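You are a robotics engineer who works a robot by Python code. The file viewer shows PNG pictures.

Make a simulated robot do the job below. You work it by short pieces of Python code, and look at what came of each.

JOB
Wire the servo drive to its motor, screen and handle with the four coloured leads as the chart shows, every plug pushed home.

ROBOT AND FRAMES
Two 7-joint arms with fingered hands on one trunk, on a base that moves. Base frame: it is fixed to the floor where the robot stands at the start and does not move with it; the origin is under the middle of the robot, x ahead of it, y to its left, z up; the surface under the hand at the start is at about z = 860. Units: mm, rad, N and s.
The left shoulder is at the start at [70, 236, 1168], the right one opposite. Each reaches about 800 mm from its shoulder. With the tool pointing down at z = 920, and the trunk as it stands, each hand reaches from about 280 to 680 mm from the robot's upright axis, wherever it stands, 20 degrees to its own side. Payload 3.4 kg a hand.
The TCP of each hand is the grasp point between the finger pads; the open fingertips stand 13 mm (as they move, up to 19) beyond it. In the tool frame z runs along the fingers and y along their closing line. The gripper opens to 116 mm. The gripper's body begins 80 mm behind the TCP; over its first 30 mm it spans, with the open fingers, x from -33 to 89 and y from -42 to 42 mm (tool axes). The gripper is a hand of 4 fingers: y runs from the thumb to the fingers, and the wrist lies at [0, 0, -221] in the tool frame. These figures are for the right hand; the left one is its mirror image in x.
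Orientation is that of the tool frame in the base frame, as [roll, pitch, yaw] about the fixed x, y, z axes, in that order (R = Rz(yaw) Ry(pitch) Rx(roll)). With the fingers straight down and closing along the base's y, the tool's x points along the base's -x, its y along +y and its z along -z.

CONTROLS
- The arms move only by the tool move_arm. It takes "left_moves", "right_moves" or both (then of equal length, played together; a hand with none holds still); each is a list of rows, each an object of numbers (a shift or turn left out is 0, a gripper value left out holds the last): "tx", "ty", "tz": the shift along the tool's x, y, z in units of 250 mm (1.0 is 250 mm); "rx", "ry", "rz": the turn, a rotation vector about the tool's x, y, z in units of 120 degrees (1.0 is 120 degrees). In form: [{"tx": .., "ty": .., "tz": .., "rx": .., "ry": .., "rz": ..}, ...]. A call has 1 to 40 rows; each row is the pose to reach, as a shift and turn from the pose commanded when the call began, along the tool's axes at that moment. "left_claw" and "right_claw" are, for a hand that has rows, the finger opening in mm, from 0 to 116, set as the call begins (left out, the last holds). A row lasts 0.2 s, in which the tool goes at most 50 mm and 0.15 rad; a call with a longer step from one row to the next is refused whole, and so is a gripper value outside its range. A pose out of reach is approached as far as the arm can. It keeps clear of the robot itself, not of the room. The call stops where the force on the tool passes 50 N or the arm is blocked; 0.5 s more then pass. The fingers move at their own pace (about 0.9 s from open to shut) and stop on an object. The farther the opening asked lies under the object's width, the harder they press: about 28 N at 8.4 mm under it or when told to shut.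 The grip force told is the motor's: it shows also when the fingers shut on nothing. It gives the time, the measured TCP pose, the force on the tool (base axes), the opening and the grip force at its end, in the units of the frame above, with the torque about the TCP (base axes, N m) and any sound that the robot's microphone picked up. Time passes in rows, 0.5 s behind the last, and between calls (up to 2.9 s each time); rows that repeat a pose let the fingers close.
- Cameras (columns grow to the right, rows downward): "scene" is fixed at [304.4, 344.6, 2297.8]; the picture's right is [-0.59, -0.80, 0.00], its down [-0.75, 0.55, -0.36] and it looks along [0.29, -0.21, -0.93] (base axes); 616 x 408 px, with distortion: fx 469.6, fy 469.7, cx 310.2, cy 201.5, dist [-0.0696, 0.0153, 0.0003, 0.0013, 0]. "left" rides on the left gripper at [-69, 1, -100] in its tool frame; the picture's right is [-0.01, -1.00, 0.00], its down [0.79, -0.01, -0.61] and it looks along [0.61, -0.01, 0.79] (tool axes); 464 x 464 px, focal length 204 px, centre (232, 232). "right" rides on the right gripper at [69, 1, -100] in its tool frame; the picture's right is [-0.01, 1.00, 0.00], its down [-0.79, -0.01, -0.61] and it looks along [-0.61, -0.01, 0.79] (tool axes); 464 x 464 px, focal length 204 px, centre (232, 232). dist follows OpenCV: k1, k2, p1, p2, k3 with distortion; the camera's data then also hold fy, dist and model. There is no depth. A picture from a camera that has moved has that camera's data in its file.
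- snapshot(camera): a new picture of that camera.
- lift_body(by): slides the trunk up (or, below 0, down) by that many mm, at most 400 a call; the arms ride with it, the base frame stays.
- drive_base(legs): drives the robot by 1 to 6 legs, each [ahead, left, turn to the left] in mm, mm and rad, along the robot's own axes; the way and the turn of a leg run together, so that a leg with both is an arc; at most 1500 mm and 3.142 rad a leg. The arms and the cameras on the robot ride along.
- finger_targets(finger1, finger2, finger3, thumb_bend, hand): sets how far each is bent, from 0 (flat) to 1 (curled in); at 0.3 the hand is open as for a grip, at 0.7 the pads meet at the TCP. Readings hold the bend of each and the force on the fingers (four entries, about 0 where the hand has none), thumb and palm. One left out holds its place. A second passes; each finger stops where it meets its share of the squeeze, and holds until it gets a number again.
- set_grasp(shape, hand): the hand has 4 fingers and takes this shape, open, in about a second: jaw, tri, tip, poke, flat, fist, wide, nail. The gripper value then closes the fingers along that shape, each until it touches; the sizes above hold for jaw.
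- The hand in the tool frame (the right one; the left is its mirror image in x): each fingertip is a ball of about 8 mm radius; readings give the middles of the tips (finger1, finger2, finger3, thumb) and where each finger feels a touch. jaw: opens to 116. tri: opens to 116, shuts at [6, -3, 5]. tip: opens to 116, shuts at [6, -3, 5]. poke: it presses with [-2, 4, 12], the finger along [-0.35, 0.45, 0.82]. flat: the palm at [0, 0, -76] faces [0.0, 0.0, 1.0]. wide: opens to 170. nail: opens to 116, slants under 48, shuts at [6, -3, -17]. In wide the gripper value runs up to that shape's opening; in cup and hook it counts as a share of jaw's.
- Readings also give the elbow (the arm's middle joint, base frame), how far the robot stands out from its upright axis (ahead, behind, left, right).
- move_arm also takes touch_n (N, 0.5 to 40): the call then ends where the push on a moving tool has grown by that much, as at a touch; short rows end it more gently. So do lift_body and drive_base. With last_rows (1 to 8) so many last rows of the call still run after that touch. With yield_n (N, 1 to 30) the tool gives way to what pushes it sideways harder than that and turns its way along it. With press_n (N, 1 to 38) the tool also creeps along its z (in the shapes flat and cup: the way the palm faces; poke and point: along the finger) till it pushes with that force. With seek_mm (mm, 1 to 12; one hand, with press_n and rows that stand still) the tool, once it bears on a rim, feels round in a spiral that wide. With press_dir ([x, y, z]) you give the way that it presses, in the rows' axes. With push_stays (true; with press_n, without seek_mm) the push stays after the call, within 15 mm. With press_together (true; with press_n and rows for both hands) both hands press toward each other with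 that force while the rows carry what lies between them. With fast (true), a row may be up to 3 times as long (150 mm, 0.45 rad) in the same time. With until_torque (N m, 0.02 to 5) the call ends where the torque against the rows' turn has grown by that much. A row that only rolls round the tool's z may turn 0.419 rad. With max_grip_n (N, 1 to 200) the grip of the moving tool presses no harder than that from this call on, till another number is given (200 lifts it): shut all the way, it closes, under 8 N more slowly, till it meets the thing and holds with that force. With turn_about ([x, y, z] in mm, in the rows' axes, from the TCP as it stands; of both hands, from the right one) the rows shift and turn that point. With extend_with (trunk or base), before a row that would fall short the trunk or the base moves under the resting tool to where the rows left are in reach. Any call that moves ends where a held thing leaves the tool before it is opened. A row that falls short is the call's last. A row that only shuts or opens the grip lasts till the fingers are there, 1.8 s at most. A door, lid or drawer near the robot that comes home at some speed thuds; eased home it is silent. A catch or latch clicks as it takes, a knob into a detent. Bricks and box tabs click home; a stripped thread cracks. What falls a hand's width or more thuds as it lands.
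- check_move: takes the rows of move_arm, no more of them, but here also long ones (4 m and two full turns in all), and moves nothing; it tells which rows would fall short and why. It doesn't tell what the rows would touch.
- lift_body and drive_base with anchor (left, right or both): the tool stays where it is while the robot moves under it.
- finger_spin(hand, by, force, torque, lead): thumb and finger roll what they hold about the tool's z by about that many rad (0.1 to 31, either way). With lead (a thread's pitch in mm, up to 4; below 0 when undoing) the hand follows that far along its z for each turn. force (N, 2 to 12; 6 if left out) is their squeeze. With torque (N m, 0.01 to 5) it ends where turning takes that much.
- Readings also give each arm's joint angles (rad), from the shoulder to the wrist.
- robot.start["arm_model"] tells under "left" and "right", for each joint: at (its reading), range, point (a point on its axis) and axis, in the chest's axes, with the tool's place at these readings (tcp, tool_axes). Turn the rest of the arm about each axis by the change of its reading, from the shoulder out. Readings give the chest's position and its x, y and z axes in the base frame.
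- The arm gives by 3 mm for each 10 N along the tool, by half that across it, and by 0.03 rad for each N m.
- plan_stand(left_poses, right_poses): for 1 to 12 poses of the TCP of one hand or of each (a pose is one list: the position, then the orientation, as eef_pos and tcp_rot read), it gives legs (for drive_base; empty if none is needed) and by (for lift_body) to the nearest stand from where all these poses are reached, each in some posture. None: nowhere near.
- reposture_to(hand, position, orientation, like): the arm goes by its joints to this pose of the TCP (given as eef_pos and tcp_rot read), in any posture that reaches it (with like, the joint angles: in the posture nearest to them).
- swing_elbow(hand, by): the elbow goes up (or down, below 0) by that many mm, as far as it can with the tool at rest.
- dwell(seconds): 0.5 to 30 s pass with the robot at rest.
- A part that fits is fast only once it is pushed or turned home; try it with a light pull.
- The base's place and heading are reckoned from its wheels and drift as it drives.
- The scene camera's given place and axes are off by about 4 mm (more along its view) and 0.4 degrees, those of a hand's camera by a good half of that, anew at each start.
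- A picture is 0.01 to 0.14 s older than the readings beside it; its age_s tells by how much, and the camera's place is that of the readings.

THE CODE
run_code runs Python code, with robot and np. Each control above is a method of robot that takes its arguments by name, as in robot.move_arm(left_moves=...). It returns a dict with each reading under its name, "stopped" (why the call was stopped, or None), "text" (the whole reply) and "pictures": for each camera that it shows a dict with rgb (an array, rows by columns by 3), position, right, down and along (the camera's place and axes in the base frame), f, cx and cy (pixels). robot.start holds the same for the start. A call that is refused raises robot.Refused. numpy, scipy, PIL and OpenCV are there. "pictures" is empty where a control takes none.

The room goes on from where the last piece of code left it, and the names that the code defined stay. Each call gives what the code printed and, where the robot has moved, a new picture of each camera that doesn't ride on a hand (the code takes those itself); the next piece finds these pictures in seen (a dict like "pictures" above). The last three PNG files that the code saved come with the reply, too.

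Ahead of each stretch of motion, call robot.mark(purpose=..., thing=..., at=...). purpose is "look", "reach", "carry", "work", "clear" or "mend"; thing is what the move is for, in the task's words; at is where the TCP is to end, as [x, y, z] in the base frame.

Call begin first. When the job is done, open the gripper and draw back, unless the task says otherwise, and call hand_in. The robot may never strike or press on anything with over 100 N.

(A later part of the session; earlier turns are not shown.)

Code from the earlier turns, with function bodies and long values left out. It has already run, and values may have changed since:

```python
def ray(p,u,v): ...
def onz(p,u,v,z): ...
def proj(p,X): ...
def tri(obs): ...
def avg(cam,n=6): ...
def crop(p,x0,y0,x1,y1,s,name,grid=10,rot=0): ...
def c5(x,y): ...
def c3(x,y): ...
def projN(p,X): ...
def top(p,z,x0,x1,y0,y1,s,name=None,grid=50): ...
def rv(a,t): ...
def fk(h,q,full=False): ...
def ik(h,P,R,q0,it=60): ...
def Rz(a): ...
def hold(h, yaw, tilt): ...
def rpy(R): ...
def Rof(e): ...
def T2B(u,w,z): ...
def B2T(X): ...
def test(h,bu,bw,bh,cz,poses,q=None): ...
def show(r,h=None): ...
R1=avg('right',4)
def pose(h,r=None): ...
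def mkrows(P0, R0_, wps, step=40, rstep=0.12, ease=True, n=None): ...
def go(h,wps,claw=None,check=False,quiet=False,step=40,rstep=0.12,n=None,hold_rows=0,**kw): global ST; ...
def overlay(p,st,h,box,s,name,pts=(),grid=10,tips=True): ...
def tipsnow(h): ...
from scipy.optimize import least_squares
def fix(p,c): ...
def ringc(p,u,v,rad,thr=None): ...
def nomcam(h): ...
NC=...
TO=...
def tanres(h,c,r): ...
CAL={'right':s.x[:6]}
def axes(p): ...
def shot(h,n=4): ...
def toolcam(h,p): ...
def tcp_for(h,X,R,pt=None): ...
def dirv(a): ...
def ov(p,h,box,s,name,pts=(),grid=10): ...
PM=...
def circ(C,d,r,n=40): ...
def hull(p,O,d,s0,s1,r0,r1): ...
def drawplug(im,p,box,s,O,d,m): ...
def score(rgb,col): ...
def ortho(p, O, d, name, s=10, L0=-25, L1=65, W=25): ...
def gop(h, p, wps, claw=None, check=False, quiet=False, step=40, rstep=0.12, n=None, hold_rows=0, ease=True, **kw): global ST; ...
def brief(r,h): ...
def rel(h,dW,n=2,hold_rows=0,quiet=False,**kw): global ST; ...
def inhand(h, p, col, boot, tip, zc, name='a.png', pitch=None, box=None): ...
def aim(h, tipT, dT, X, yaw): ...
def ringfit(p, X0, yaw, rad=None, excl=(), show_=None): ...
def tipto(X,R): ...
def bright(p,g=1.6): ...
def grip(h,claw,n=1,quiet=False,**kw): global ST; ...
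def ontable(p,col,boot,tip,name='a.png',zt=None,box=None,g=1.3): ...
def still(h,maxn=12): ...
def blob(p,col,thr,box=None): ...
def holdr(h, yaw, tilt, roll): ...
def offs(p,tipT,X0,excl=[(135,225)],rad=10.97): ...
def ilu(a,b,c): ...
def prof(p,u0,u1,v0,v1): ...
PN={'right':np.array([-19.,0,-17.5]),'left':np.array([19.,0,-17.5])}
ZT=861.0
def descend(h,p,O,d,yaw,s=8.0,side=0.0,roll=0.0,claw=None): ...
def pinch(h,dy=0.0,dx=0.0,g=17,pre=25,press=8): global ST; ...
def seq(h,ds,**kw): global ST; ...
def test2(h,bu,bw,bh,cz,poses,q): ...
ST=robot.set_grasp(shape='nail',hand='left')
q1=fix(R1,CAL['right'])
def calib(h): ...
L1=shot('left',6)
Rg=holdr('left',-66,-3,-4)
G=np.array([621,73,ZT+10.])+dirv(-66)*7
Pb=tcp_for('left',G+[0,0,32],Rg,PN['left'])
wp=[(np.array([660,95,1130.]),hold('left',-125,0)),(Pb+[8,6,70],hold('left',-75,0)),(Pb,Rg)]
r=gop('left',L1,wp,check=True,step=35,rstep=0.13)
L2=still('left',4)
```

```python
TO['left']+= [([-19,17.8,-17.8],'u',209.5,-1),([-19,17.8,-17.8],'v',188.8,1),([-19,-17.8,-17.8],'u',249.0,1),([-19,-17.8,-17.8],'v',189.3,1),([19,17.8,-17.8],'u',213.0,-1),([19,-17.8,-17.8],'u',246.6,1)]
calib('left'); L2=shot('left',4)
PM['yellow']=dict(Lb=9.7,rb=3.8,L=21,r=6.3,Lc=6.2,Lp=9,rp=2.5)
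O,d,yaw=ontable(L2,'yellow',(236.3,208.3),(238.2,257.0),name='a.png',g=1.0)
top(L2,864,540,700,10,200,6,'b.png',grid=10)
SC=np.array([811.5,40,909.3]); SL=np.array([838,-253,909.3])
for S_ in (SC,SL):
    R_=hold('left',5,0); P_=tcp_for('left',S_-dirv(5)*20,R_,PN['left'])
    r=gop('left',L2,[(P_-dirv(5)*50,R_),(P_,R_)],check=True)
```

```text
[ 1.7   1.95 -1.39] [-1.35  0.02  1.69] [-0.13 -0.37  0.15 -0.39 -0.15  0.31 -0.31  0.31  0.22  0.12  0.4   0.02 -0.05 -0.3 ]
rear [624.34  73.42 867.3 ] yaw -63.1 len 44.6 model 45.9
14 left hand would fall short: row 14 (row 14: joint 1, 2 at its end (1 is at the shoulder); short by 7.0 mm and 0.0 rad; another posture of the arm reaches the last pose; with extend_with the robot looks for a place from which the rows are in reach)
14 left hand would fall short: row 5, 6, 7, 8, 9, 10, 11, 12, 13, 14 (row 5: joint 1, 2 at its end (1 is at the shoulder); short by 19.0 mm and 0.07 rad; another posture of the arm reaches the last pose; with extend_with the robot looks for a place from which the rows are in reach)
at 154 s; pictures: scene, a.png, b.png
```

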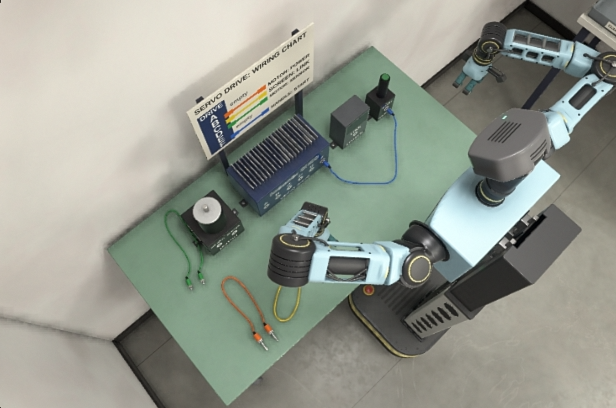

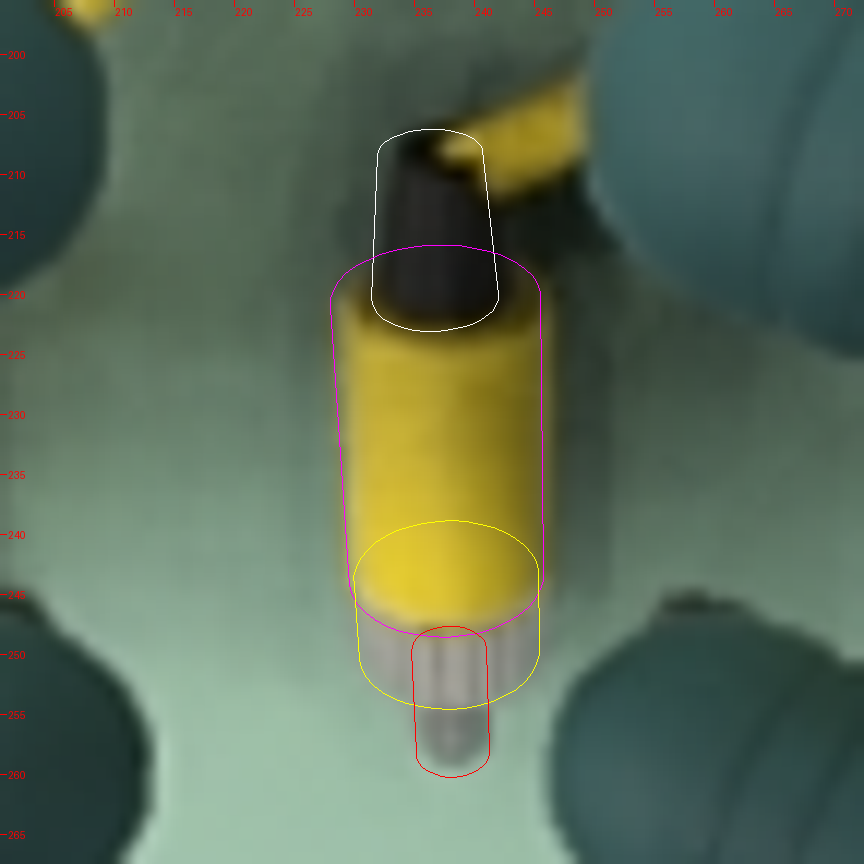

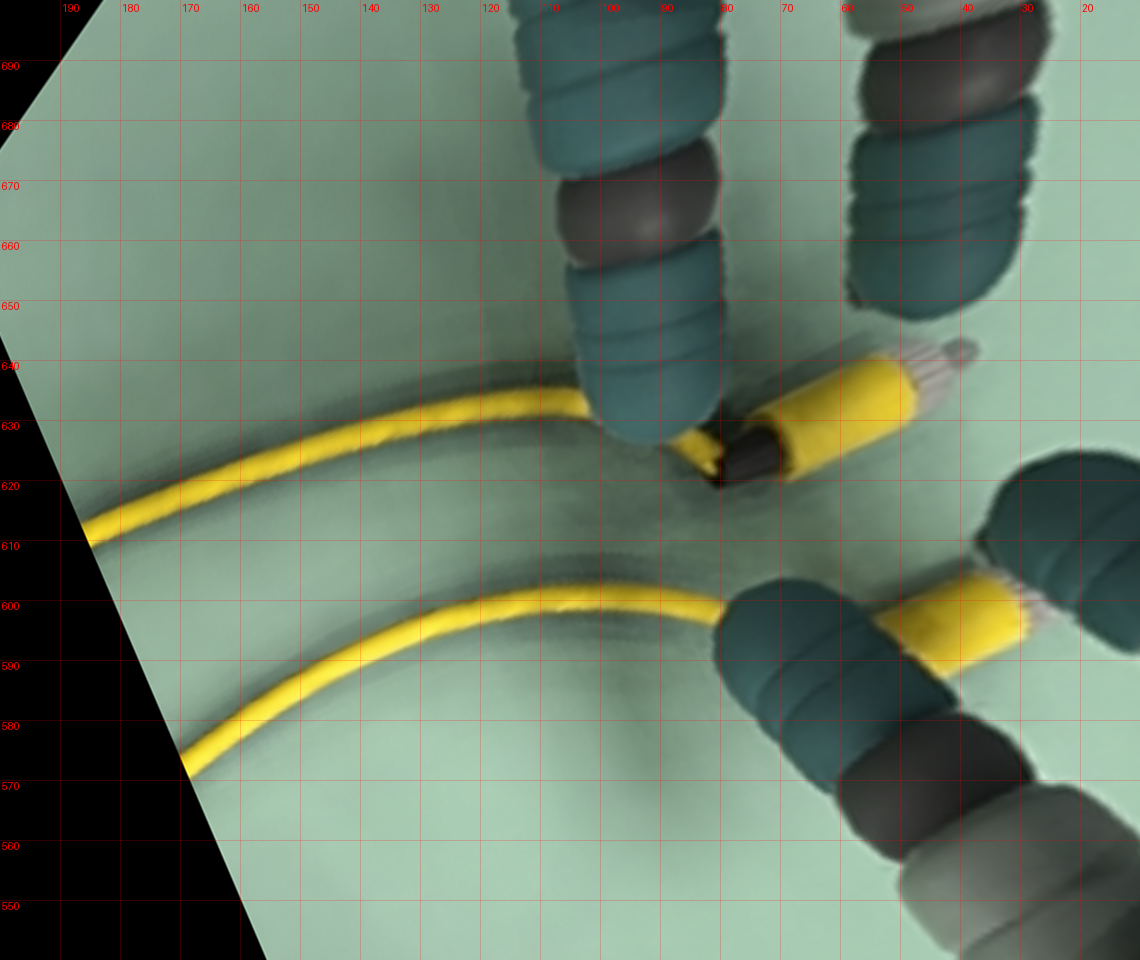

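```python
ST=robot.swing_elbow(hand='left',by=-150); brief(ST,'left'); print(ST['left_elbow'])
L3=still('left',4)
for S_ in (SC,SL):
    R_=hold('left',5,0); P_=tcp_for('left',S_-dirv(5)*20,R_,PN['left'])
    r=gop('left',L3,[(P_-dirv(5)*50,R_),(P_,R_)],check=True)
crop(L3,200,190,275,275,11,'a.png',grid=5)
```

```text
stopped: None | t 155.6
   left_eef_pos: [614.4, 83.6, 886.2]
   left_tcp_rot: [3.064, 0.051, -1.16]
   left_wrist_force: [-0.1, 0.9, 0.4]
   left_moment: [-0.02, 0.01, 0.01]
   left_finger_force: 0.0
   left_bend: [0.69, 0.69, 0.69, 0.48]
   left_finger forces: [0.1, 0.0, 0.0, 0.0, 0.0, 0.0]
   left_fingertips: [[-18.9, 18.2, -17.9], [18.9, 18.4, -18.9], [19.3, -18.2, -17.2], [-18.9, -16.3, -16.4]]
   left_joint angles: [-1.18, 1.957, 0.583, 2.231, -1.791, 1.059, 1.34]
   left hand out of reach, approached as far as the arm can: row 1
[468.7, 268.6, 1281.4]
still after 1 3.4275208
14 left hand would fall short: row 14 (row 14: joint 1, 2 at its end (1 is at the shoulder); short by 6.0 mm and 0.0 rad; another posture of the arm reaches the last pose; with extend_with the robot looks for a place from which the rows are in reach)
14 left hand would fall short: row 5, 6, 7, 8, 9, 10, 11, 12, 13, 14 (row 5: joint 1, 2 at its end (1 is at the shoulder); short by 18.0 mm and 0.052 rad; another posture of the arm reaches the last pose; with extend_with the robot looks for a place from which the rows are in reach)
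at 156 s; pictures: scene, a.png
```

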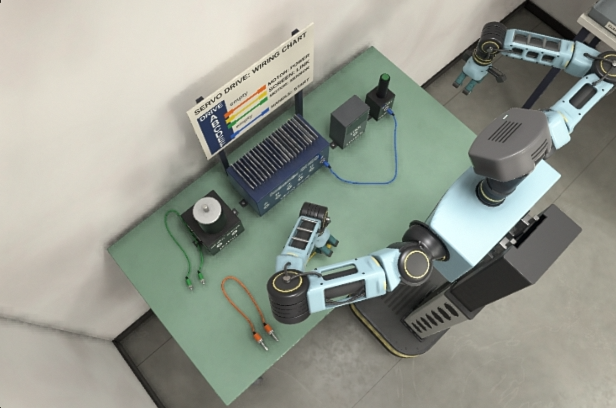

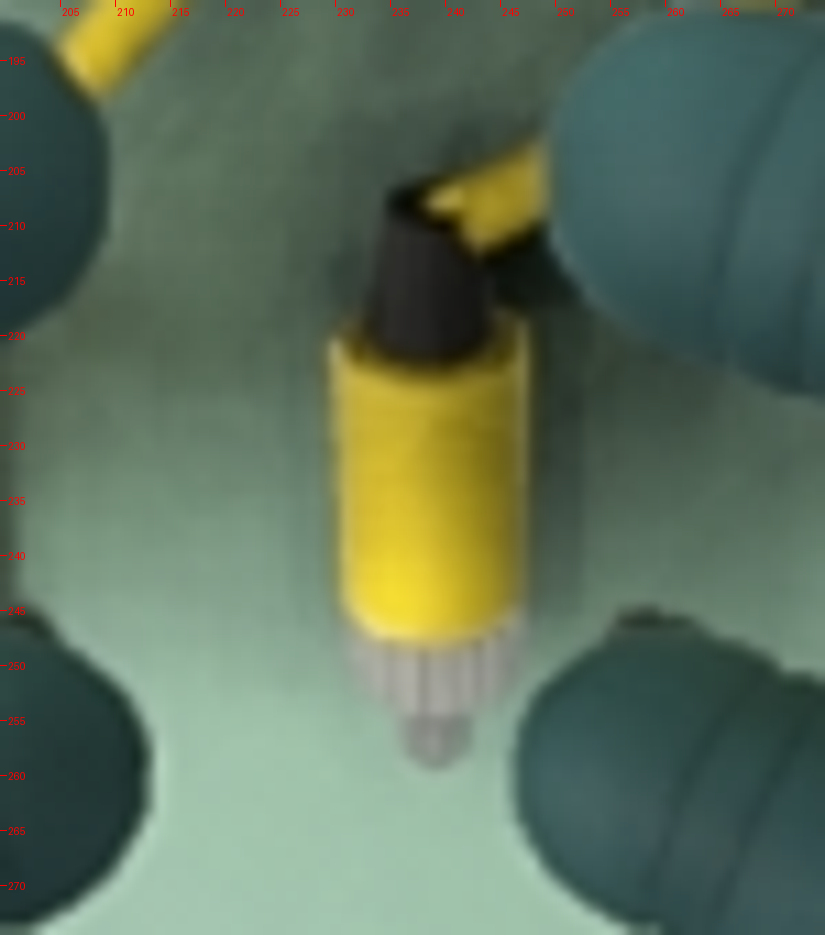

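```python
q0=np.array(ST['left_joint angles']); p0,r0=fk('left',q0)
for seed in ([0.7,1.3,-1.3,2.24,-2.1,1.2,1.3],[0.3,1.45,-0.9,2.24,-2.0,1.2,1.3],[0.9,1.5,-1.5,2.24,-1.9,1.1,1.3]):
    q1,e=ik('left',p0+[0,0,0],r0,seed,it=12)
    dev=np.array([fk('left',q0+(q1-q0)*t)[0]-p0 for t in np.linspace(0,1,11)])
    print(q1,round(e,1),'dev min',dev.min(0),'max',dev.max(0))
```

```text
[ 0.78  1.33 -1.27  2.23 -1.96  1.38  1.23] 0.0 dev min [-19.65  -0.    -2.22] max [ 0.9  91.1  15.09]
[ 0.43  1.29 -0.9   2.23 -2.01  1.46  1.2 ] 0.0 dev min [-18.22  -0.    -1.65] max [ 1.12 88.24 14.27]
[ 0.94  1.34 -1.45  2.23 -1.94  1.35  1.25] 0.0 dev min [-20.41   0.    -2.9 ] max [ 0.77 92.1  15.29]
at 156 s; pictures: none, as the robot has not moved
```

```python
q1,e=ik('left',p0,r0,[0.7,1.3,-1.3,2.24,-2.1,1.2,1.3],it=12)
Pz=np.array(ST['left_eef_pos'])
ST=robot.reposture_to(hand='left',position=list(map(float,Pz)),orientation=list(map(float,ST['left_tcp_rot'])),like=list(map(float,q1))); brief(ST,'left'); print(ST['left_elbow'])
L3=still('left',4)
for S_ in (SC,SL):
    R_=hold('left',5,0); P_=tcp_for('left',S_-dirv(5)*20,R_,PN['left'])
    r=gop('left',L3,[(P_-dirv(5)*50,R_),(P_,R_)],check=True)
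crop(L3,200,190,275,275,11,'a.png',grid=5)
```

```text
stopped: None | t 158.5
   left_eef_pos: [613.8, 83.9, 885.9]
   left_tcp_rot: [3.065, 0.054, -1.159]
   left_wrist_force: [0.6, -0.1, 0.0]
   left_moment: [-0.01, 0.0, -0.03]
   left_finger_force: 0.0
   left_bend: [0.69, 0.69, 0.69, 0.48]
   left_finger forces: [0.0, 0.0, 0.0, 0.1, 0.0, 0.0]
   left_fingertips: [[-18.9, 18.2, -17.9], [18.9, 18.4, -18.9], [19.3, -18.2, -17.2], [-18.9, -16.3, -16.4]]
   left_joint angles: [0.742, 1.337, -1.23, 2.234, -1.955, 1.395, 1.23]
[415.9, 277.3, 1195.0]
still after 1 11.737259
14 every row is in reach
14 every row is in reach
at 159 s; pictures: scene, a.png
```

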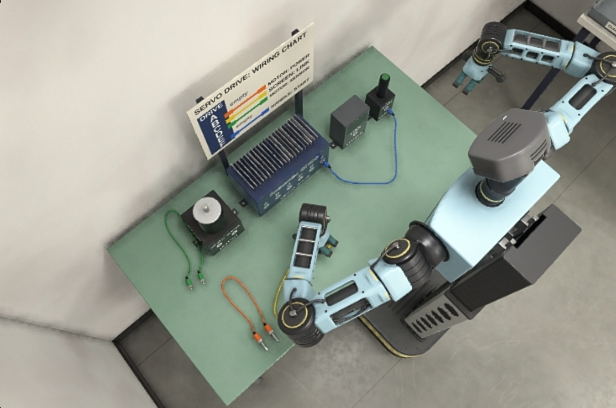

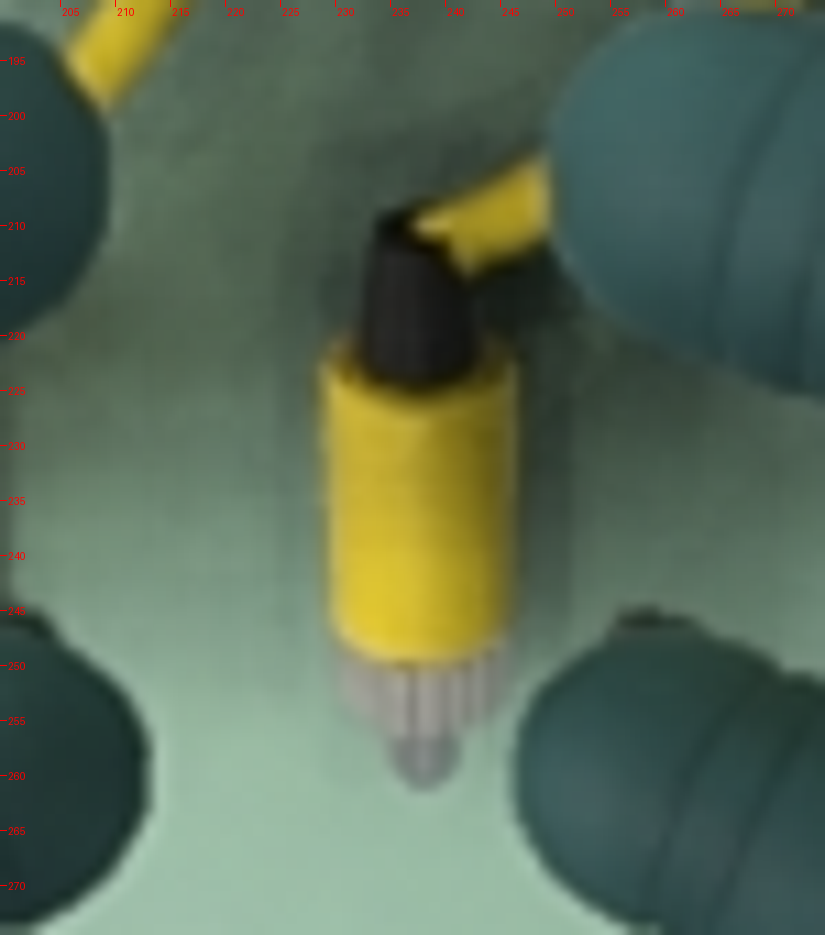

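```python
PM['yellow']=dict(PM['blue'])
def descend(h,p,O,d,yaw,s=7.5,side=0.0,roll=0.0,tilt=0.0,claw=None):
    Rg=holdr(h,yaw,tilt,roll); G=O+d*s+dirv(yaw+90)*side; G[2]=ZT+9.2
    gop(h,p,[(tcp_for(h,G+[0,0,15],Rg,PN[h]),Rg),(tcp_for(h,G+[0,0,-5],Rg,PN[h]),Rg)],step=3.5,touch_n=2.0,ease=False,claw=claw)
    q=shot(h,1); q=shot(h,2); print('pinch',q['P']+q['R']@PN[h],G); return q
O,d,yaw=ontable(L3,'yellow',(236.4,210.3),(238.0,259.0),name='a.png',g=1.0)
L4=descend('left',L3,O,d,yaw,s=7.0,roll=-2,tilt=-6)
ov(L4,'left',(150,150,320,320),6,'b.png',grid=5)
```

```text
rear [622.86  74.18 867.2 ] yaw -63.4 len 44.5 model 45.9
stopped: stopped in row 11 (left hand): the force on the tool changed by as much as was asked; the commanded pose now lies on the row's line, as far along as the tool got | t 161.4
   left_eef_pos: [616.0, 85.6, 852.8]
   left_tcp_rot: [3.106, 0.102, -1.115]
   left_wrist_force: [1.5, 0.2, 1.1]
   left_moment: [-0.02, -0.08, -0.02]
   left_finger_force: 0.0
   left_bend: [0.69, 0.69, 0.69, 0.48]
   left_finger forces: [0.0, 0.0, 1.5, 0.1, 0.1, 0.0]
   left_fingertips: [[-18.9, 18.2, -17.9], [18.4, 17.1, -17.5], [19.1, -17.3, -18.0], [-18.9, -16.3, -16.4]]
   left_touch: [-, -, [22.2, -14.7, -8.9], -]
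   left_joint angles: [0.695, 1.26, -1.272, 2.176, -2.093, 1.386, 1.316]
   stopped in row 11 (left hand): the force on the tool changed by as much as was asked; the commanded pose now lies on the row's line, as far along as the tool got
pinch [624.55  67.33 869.87] [626.    67.92 870.2 ]
at 161 s; pictures: scene, a.png, b.png
```

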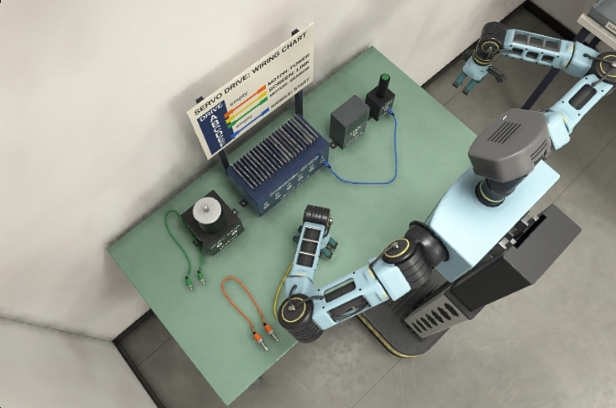

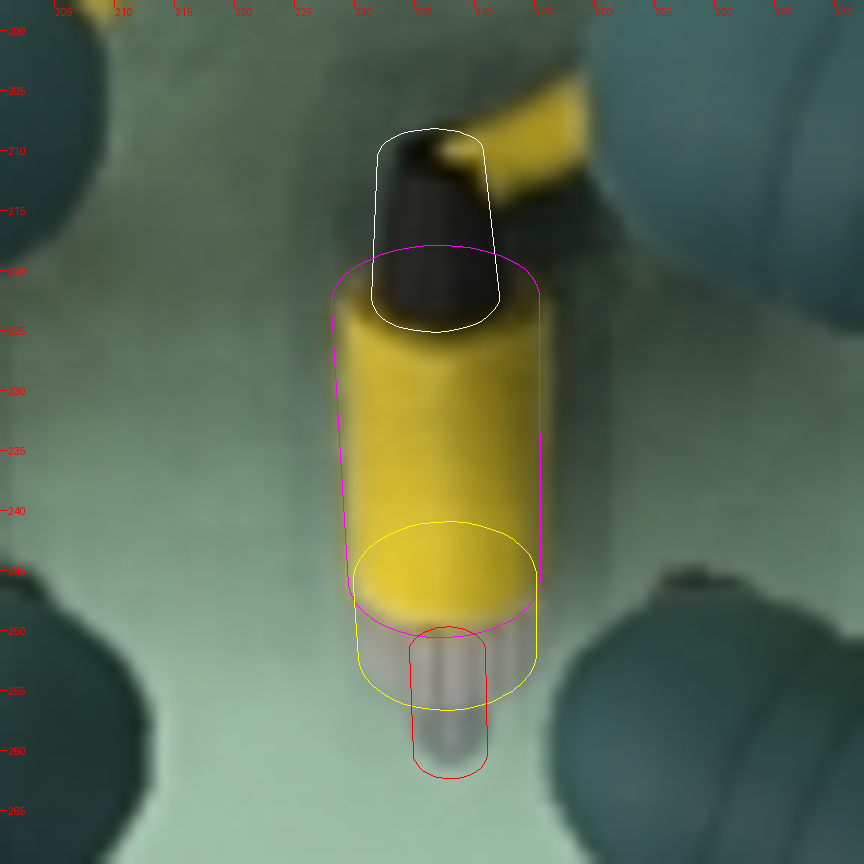

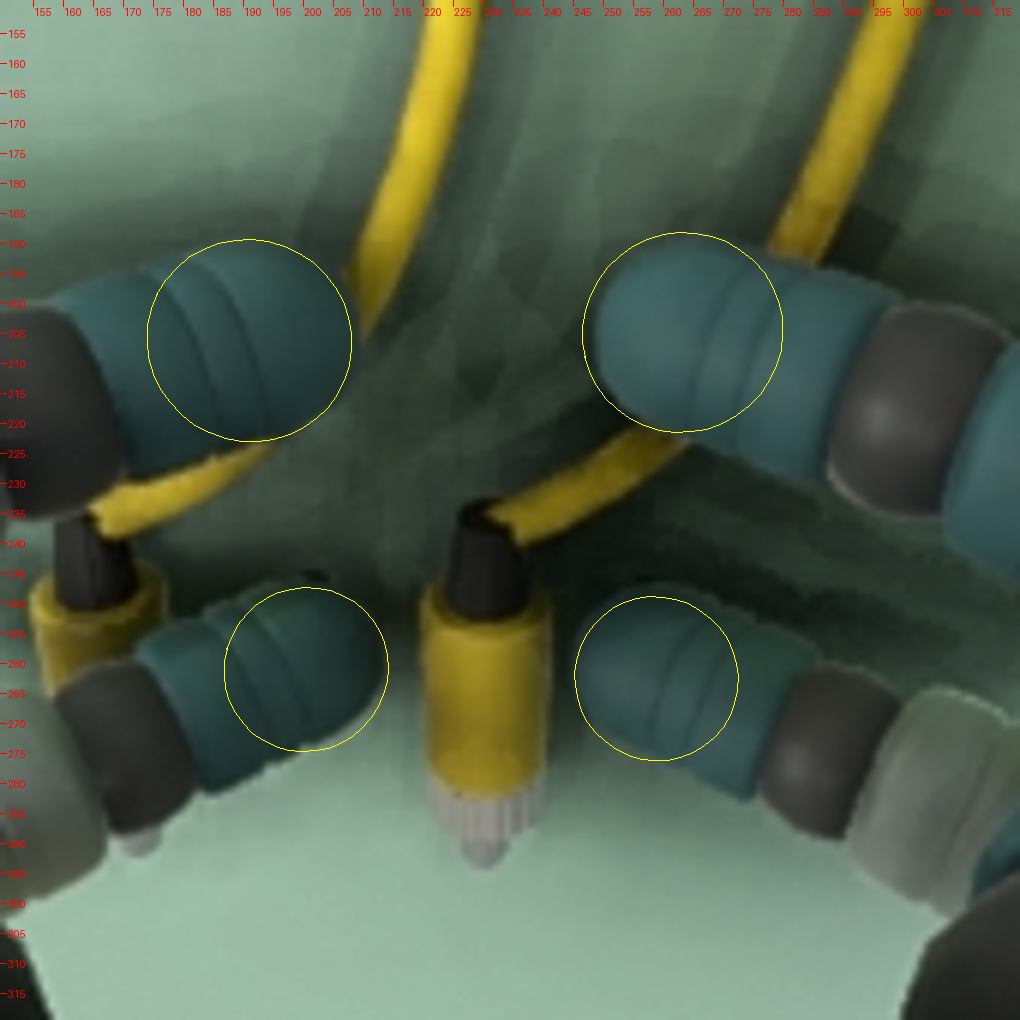

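```python
def pinch2(h,g=17,press=8):
    grip(h,0,n=6,press_n=3,max_grip_n=5,quiet=True); print(ST['stopped'],ST[h+'_finger forces'],ST[h+'_fingertips'],ST.get(h+'_touch'))
    grip(h,0,n=6,press_n=press,max_grip_n=g)
    q=shot(h,1); q=shot(h,3); return q
L5=pinch2('left')
ov(bright(L5,1.3),'left',(170,170,290,310),7,'a.png',grid=5)
```

```text
None [0.1, 4.3, 3.5, 0.0, 0.1, 0.0] [[-19.0, 6.7, -15.4], [19.1, 11.5, -18.0], [18.6, -12.0, -17.4], [-19.6, -4.2, -16.3]] [None, [19.6, 5.7, -16.0], [18.6, -6.8, -16.2], None]
stopped: None | t 164.9
   left_eef_pos: [616.0, 84.7, 852.3]
   left_tcp_rot: [3.104, 0.099, -1.115]
   left_wrist_force: [-1.2, 1.1, 6.8]
   left_mean force: [0.06, 0.61, 5.58]
   left_moment: [-0.11, 0.02, -0.02]
   left_finger_force: 17.2
   left_bend: [0.76, 0.74, 0.74, 0.58]
   left_finger forces: [0.1, 16.1, 14.4, 0.0, 0.0, 0.1]
   left_fingertips: [[-19.0, 7.2, -17.0], [19.3, 10.2, -20.1], [18.6, -11.4, -19.3], [-18.7, -3.3, -16.9]]
   left_touch: [-, [19.8, 5.5, -18.2], [19.1, -5.8, -17.7], -]
   left_joint angles: [0.691, 1.257, -1.272, 2.168, -2.089, 1.382, 1.311]
   opening 0.1
at 165 s; pictures: scene, a.png
```

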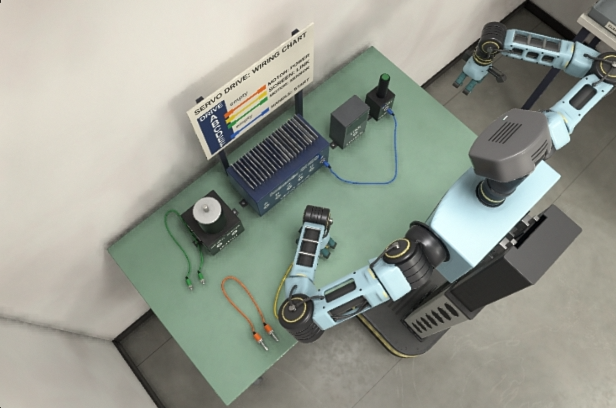

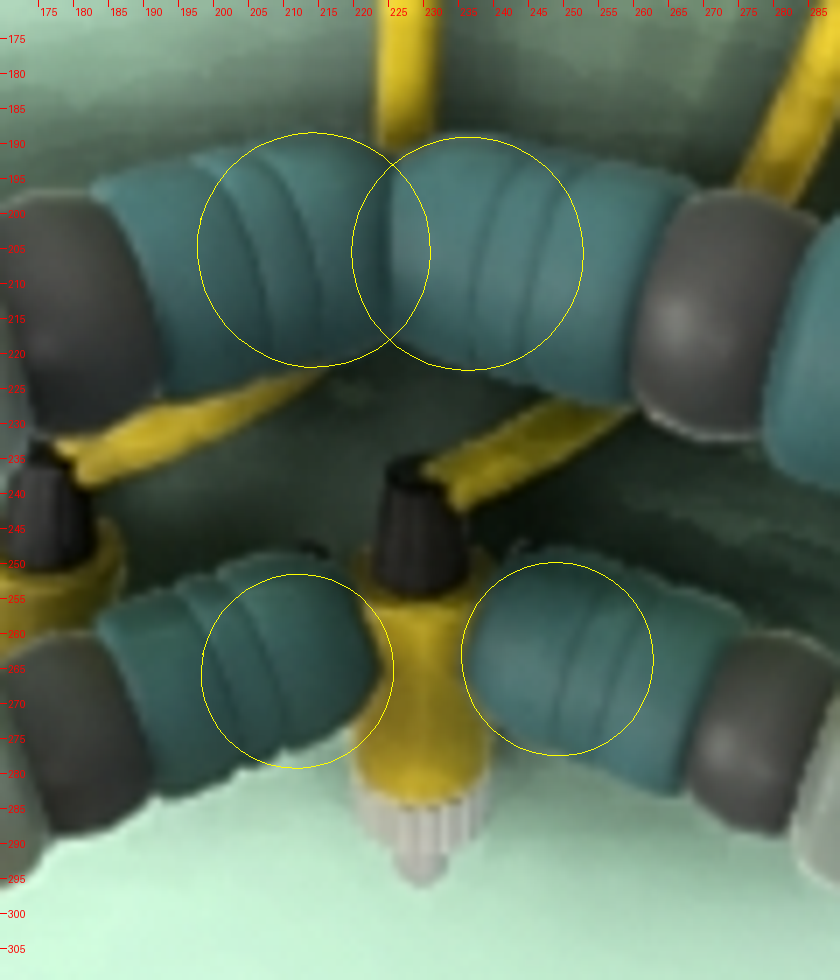

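```python
robot.mark(purpose='carry',thing='yellow plug to drive socket C',at=[750,35,893])
rel('left',[3,0,30],n=5,hold_rows=0)
L6=shot('left',1);L6=shot('left',3)
ov(bright(L6,1.3),'left',(120,90,330,310),4,'a.png',grid=10)
a1=inhand('left',bright(L5,1.3),'yellow',(229.0,237.6),(229.6,293.5),-15.3,name='b.png',pitch=6,box=(200,220,265,305))
crop(bright(L6,1.3),200,220,265,305,12,'c.png',grid=5)
```

```text
stopped: None | t 166.3
   left_eef_pos: [619.5, 85.9, 880.2]
   left_tcp_rot: [3.107, 0.103, -1.115]
   left_wrist_force: [-0.4, 0.7, -0.7]
   left_moment: [0.0, 0.0, 0.01]
   left_finger_force: 16.9
   left_bend: [0.76, 0.74, 0.74, 0.58]
   left_finger forces: [0.0, 11.7, 12.3, 0.0, 0.1, 0.0]
   left_fingertips: [[-19.0, 7.2, -17.0], [19.3, 11.7, -19.4], [18.6, -11.4, -19.3], [-18.7, -3.3, -16.9]]
   left_touch: [-, [19.0, 6.4, -16.9], [19.9, -6.4, -17.8], -]
   left_joint angles: [0.728, 1.292, -1.232, 2.224, -2.035, 1.438, 1.312]
pitch by length 5.2 len 45.3 tip [ 48.71   0.04 -18.42] dir [ 0.99 -0.01 -0.1 ] pinch from body rear 5.7
at 169 s; pictures: scene, a.png, b.png, c.png
```

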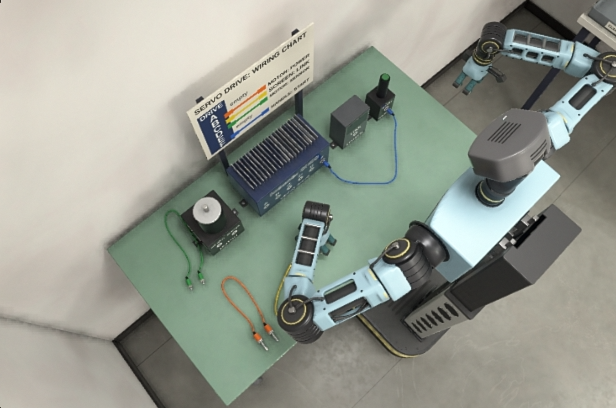

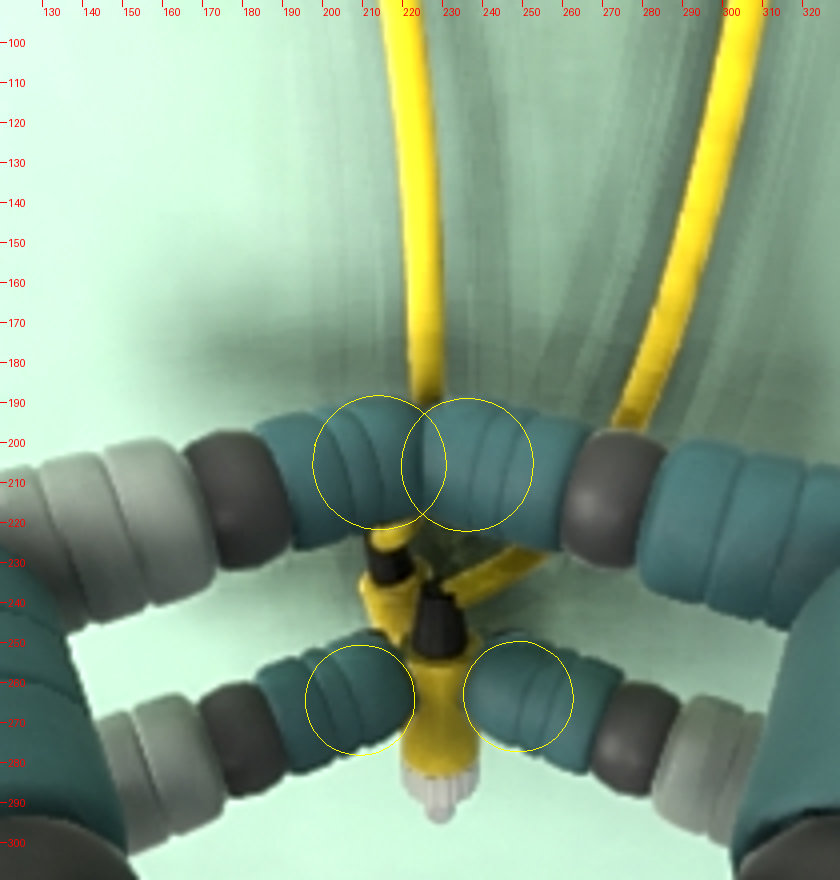

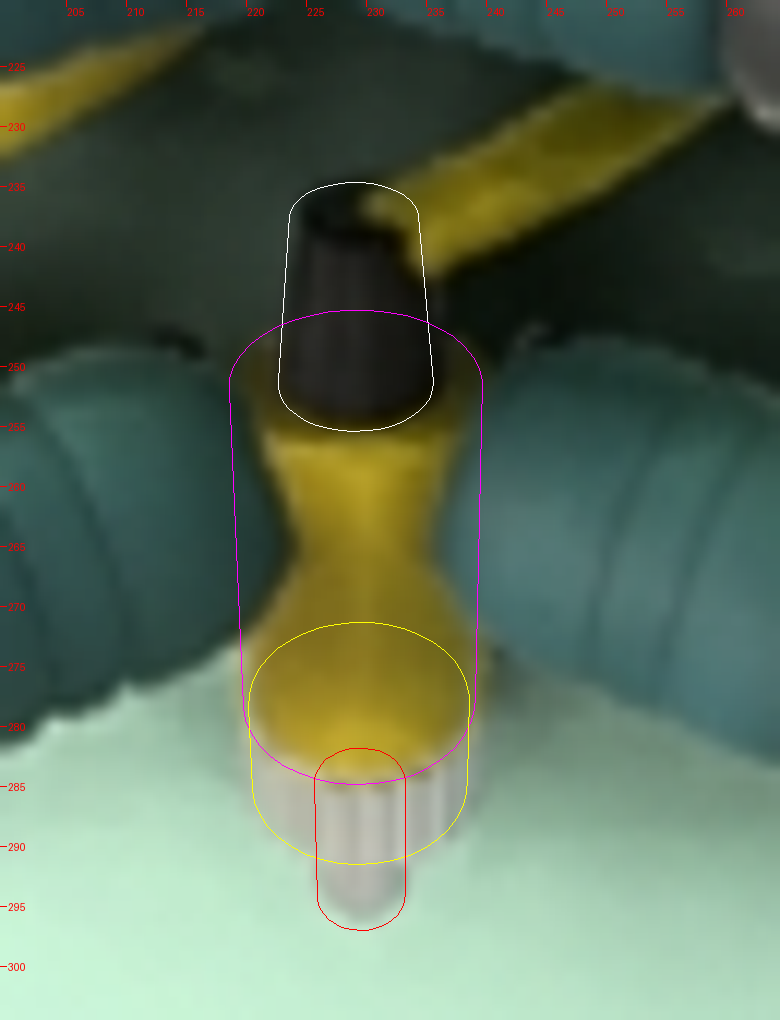

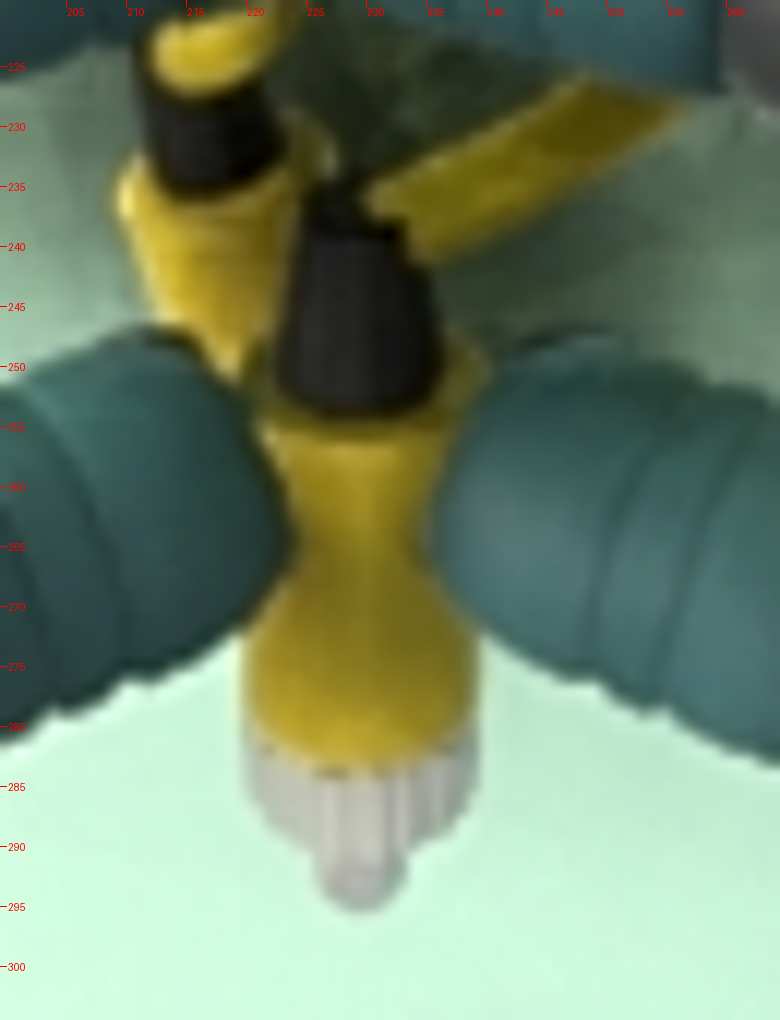

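```python
robot.mark(purpose='mend',thing='twin yellow cable caught in the trailing fingers',at=[619,86,880])
grip('left',3.5,n=4,max_grip_n=17)
L7=still('left',5)
ov(bright(L7,1.1),'left',(120,90,330,310),4,'a.png',grid=10)
crop(bright(L7,1.3),200,220,265,305,12,'c.png',grid=5)
```

```text
stopped: None | t 171.5
   left_eef_pos: [619.4, 85.9, 879.9]
   left_tcp_rot: [3.105, 0.103, -1.114]
   left_wrist_force: [-0.4, 0.3, 0.3]
   left_mean force: [0.05, 0.12, -0.14]
   left_moment: [0.01, -0.02, 0.02]
   left_finger_force: 0.0
   left_bend: [0.74, 0.73, 0.73, 0.5]
   left_finger forces: [0.1, 5.8, 5.6, 0.0, 0.0, 0.0]
   left_fingertips: [[-19.2, 9.9, -17.3], [19.0, 10.8, -15.9], [19.4, -10.4, -16.3], [-19.5, -9.2, -17.3]]
   left_touch: [-, [18.6, 5.6, -13.9], [18.5, -5.3, -14.4], -]
   left_joint angles: [0.728, 1.29, -1.232, 2.224, -2.033, 1.44, 1.312]
   opening 3.6
still after 4 22.179672
at 173 s; pictures: scene, a.png, c.png
```

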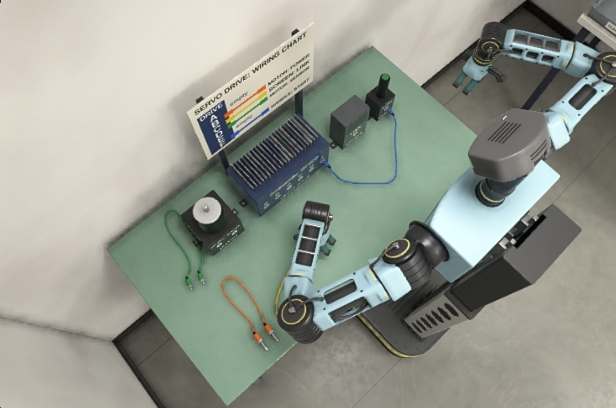

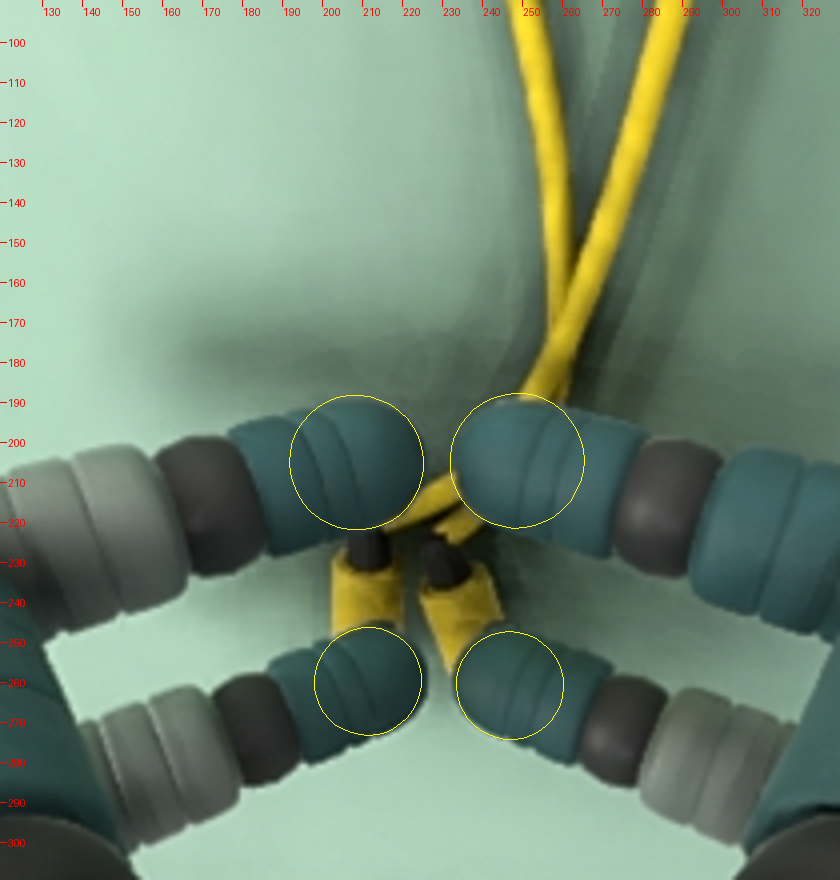

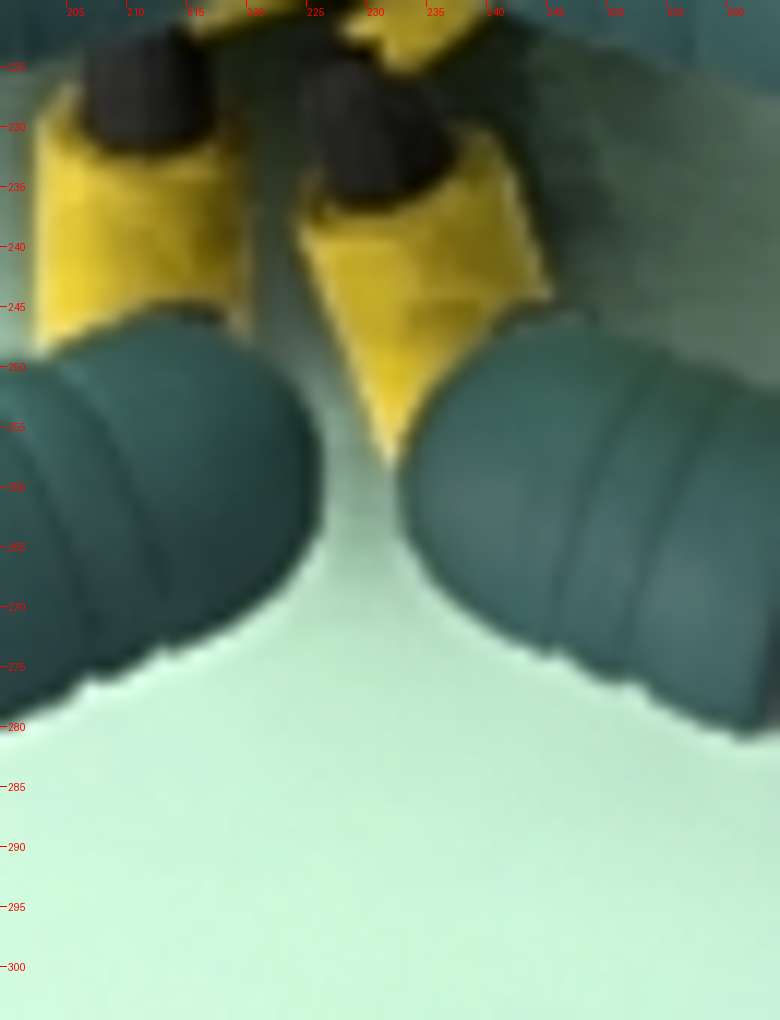

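```python
grip('left',36,n=1,max_grip_n=200,quiet=True)
L8=still('left',10)
ov(L8,'left',(150,130,320,300),6,'a.png',grid=5)
top(L8,865,540,700,10,200,6,'b.png',grid=10)
```

```text
still after 1 2.4247437
at 174 s; pictures: scene, a.png, b.png
```

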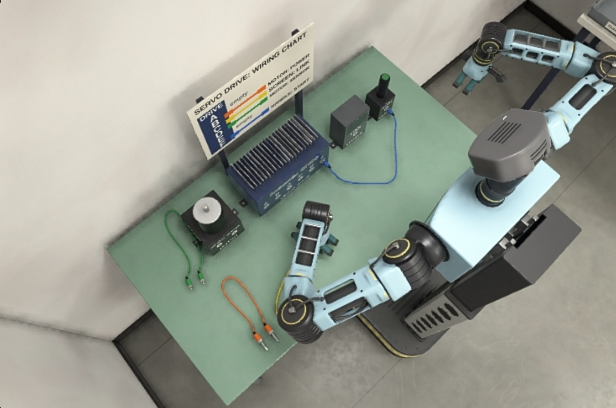

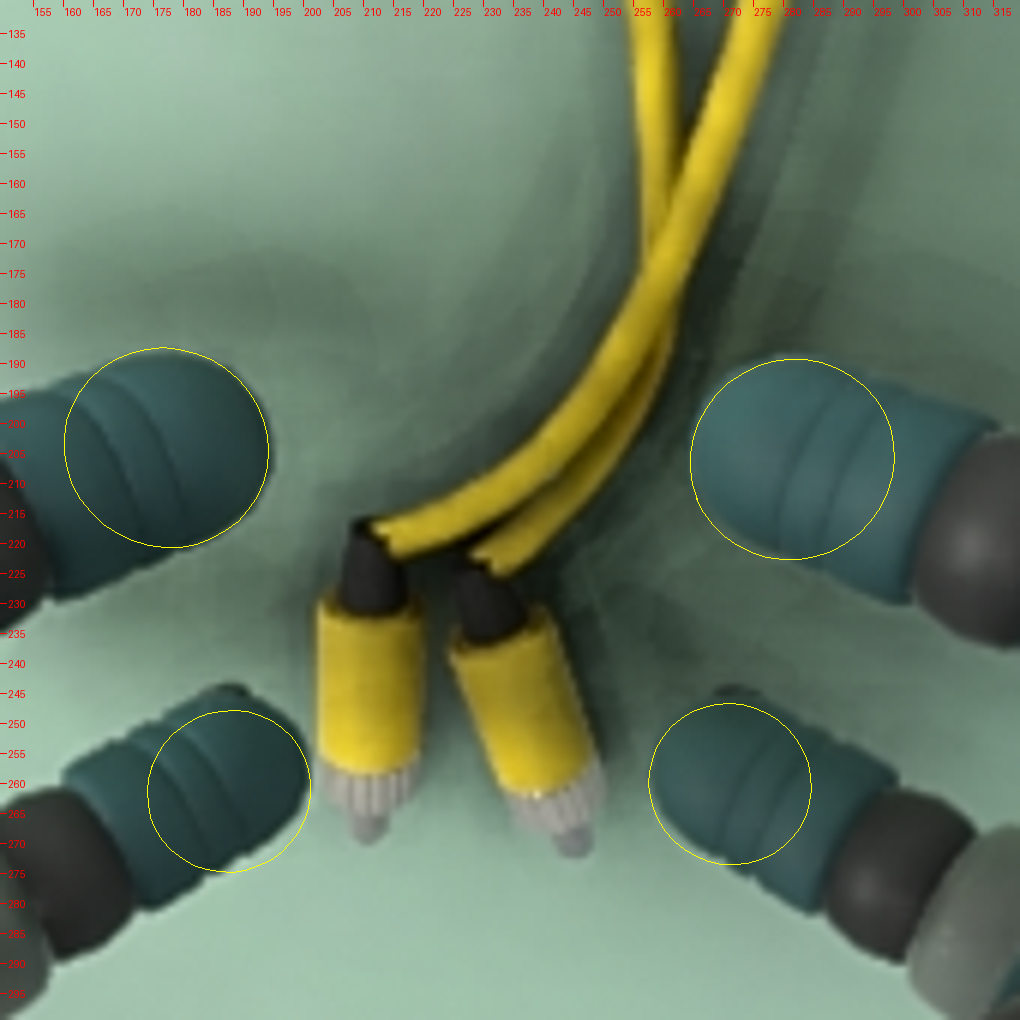

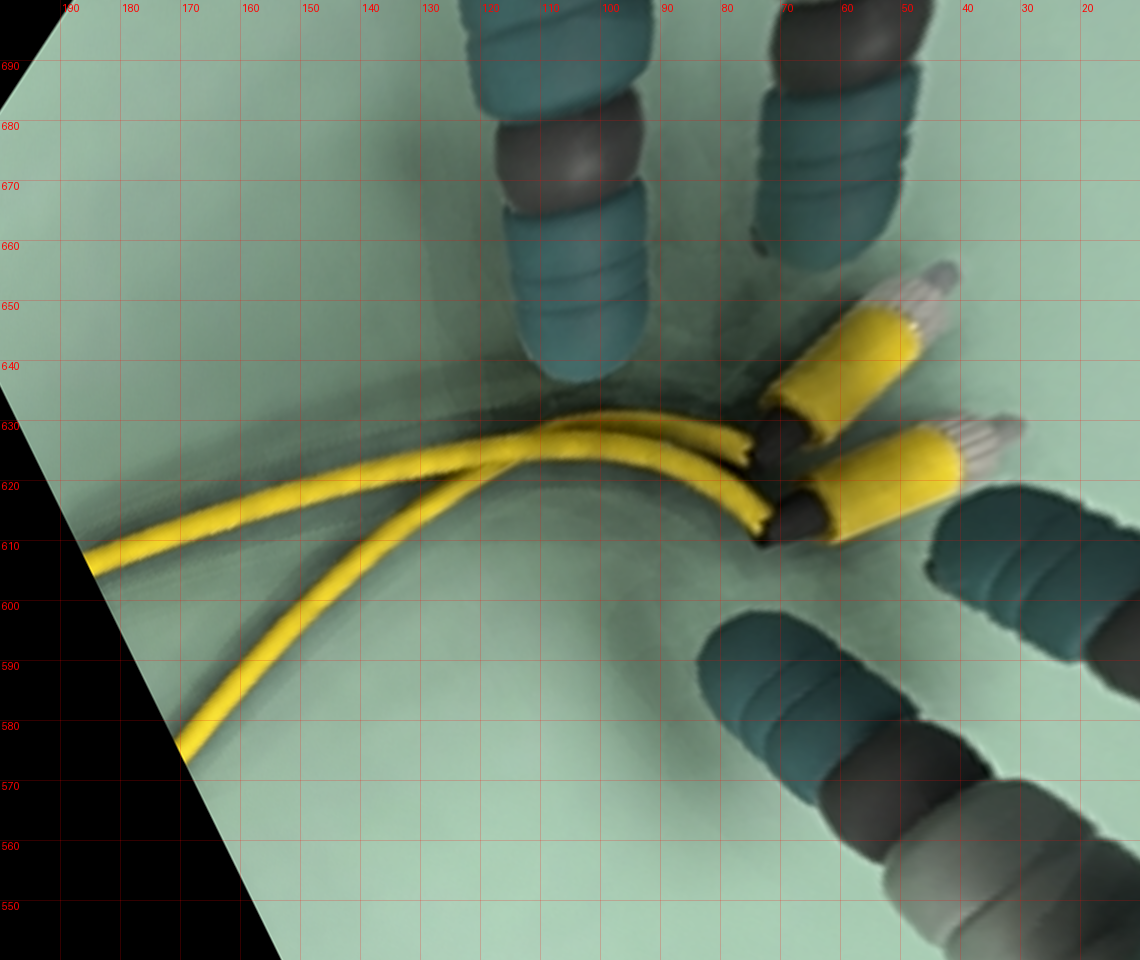

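```python
O1,d1,y1=ontable(L8,'yellow',(211.3,218.0),(210.6,267.5),name='a.png',g=1.0)
O2,d2,y2=ontable(L8,'yellow',(227.5,223.5),(245.3,269.8),name='b.png',g=1.0)
A=((O1+d1*29)+(O2+d2*29))/2; print(A,np.linalg.norm((O1+d1*29)-(O2+d2*29)))
FL=np.array([19,-36,5.])
Rs=holdr('left',-60,-16,-4); A[2]=ZT+11
robot.mark(purpose='mend',thing='far yellow plug nudged aside',at=list(map(float,A+[20,28,0]-Rs@FL)))
wp=[(L8['P']+[0,0,14],L8['R']),(A+[0,0,26]-Rs@FL,Rs)]
r=gop('left',L8,wp,check=True,step=20,rstep=0.08)
if 'would fall short' not in r['text']:
    gop('left',L8,wp,step=20,rstep=0.08,quiet=True)
    q=shot('left',1)
    gop('left',q,[(A+[0,0,14]-Rs@FL,Rs)],claw=56,n=4,ease=False)
    L9=still('left',4)
    ov(L9,'left',(150,130,350,330),5,'c.png',grid=10,pts=[A])
```

```text
rear [614.55  65.39 867.2 ] yaw -67.1 len 43.9 model 45.9
rear [629.11  68.72 867.2 ] yaw -45.2 len 43.5 model 45.9
[637.69  43.41 867.2 ] 25.519828562621235
6 every row is in reach
stopped: None | t 177.1
   left_eef_pos: [600.2, 41.1, 899.6]
   left_tcp_rot: [3.065, 0.273, -1.071]
   left_wrist_force: [0.2, 0.6, 0.3]
   left_moment: [-0.03, 0.01, 0.02]
   left_finger_force: 0.0
   left_bend: [0.52, 0.52, 0.52, 0.48]
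   left_finger forces: [0.1, 0.0, 0.0, 0.0, 0.0, 0.0]
   left_fingertips: [[-18.3, 35.0, -8.4], [18.5, 35.1, -9.1], [19.1, -34.7, -7.4], [-19.5, -35.1, -9.1]]
   left_joint angles: [0.78, 1.061, -1.255, 2.244, -2.028, 1.77, 1.562]
still after 1 13.575455
at 177 s; pictures: scene, a.png, b.png, c.png
```

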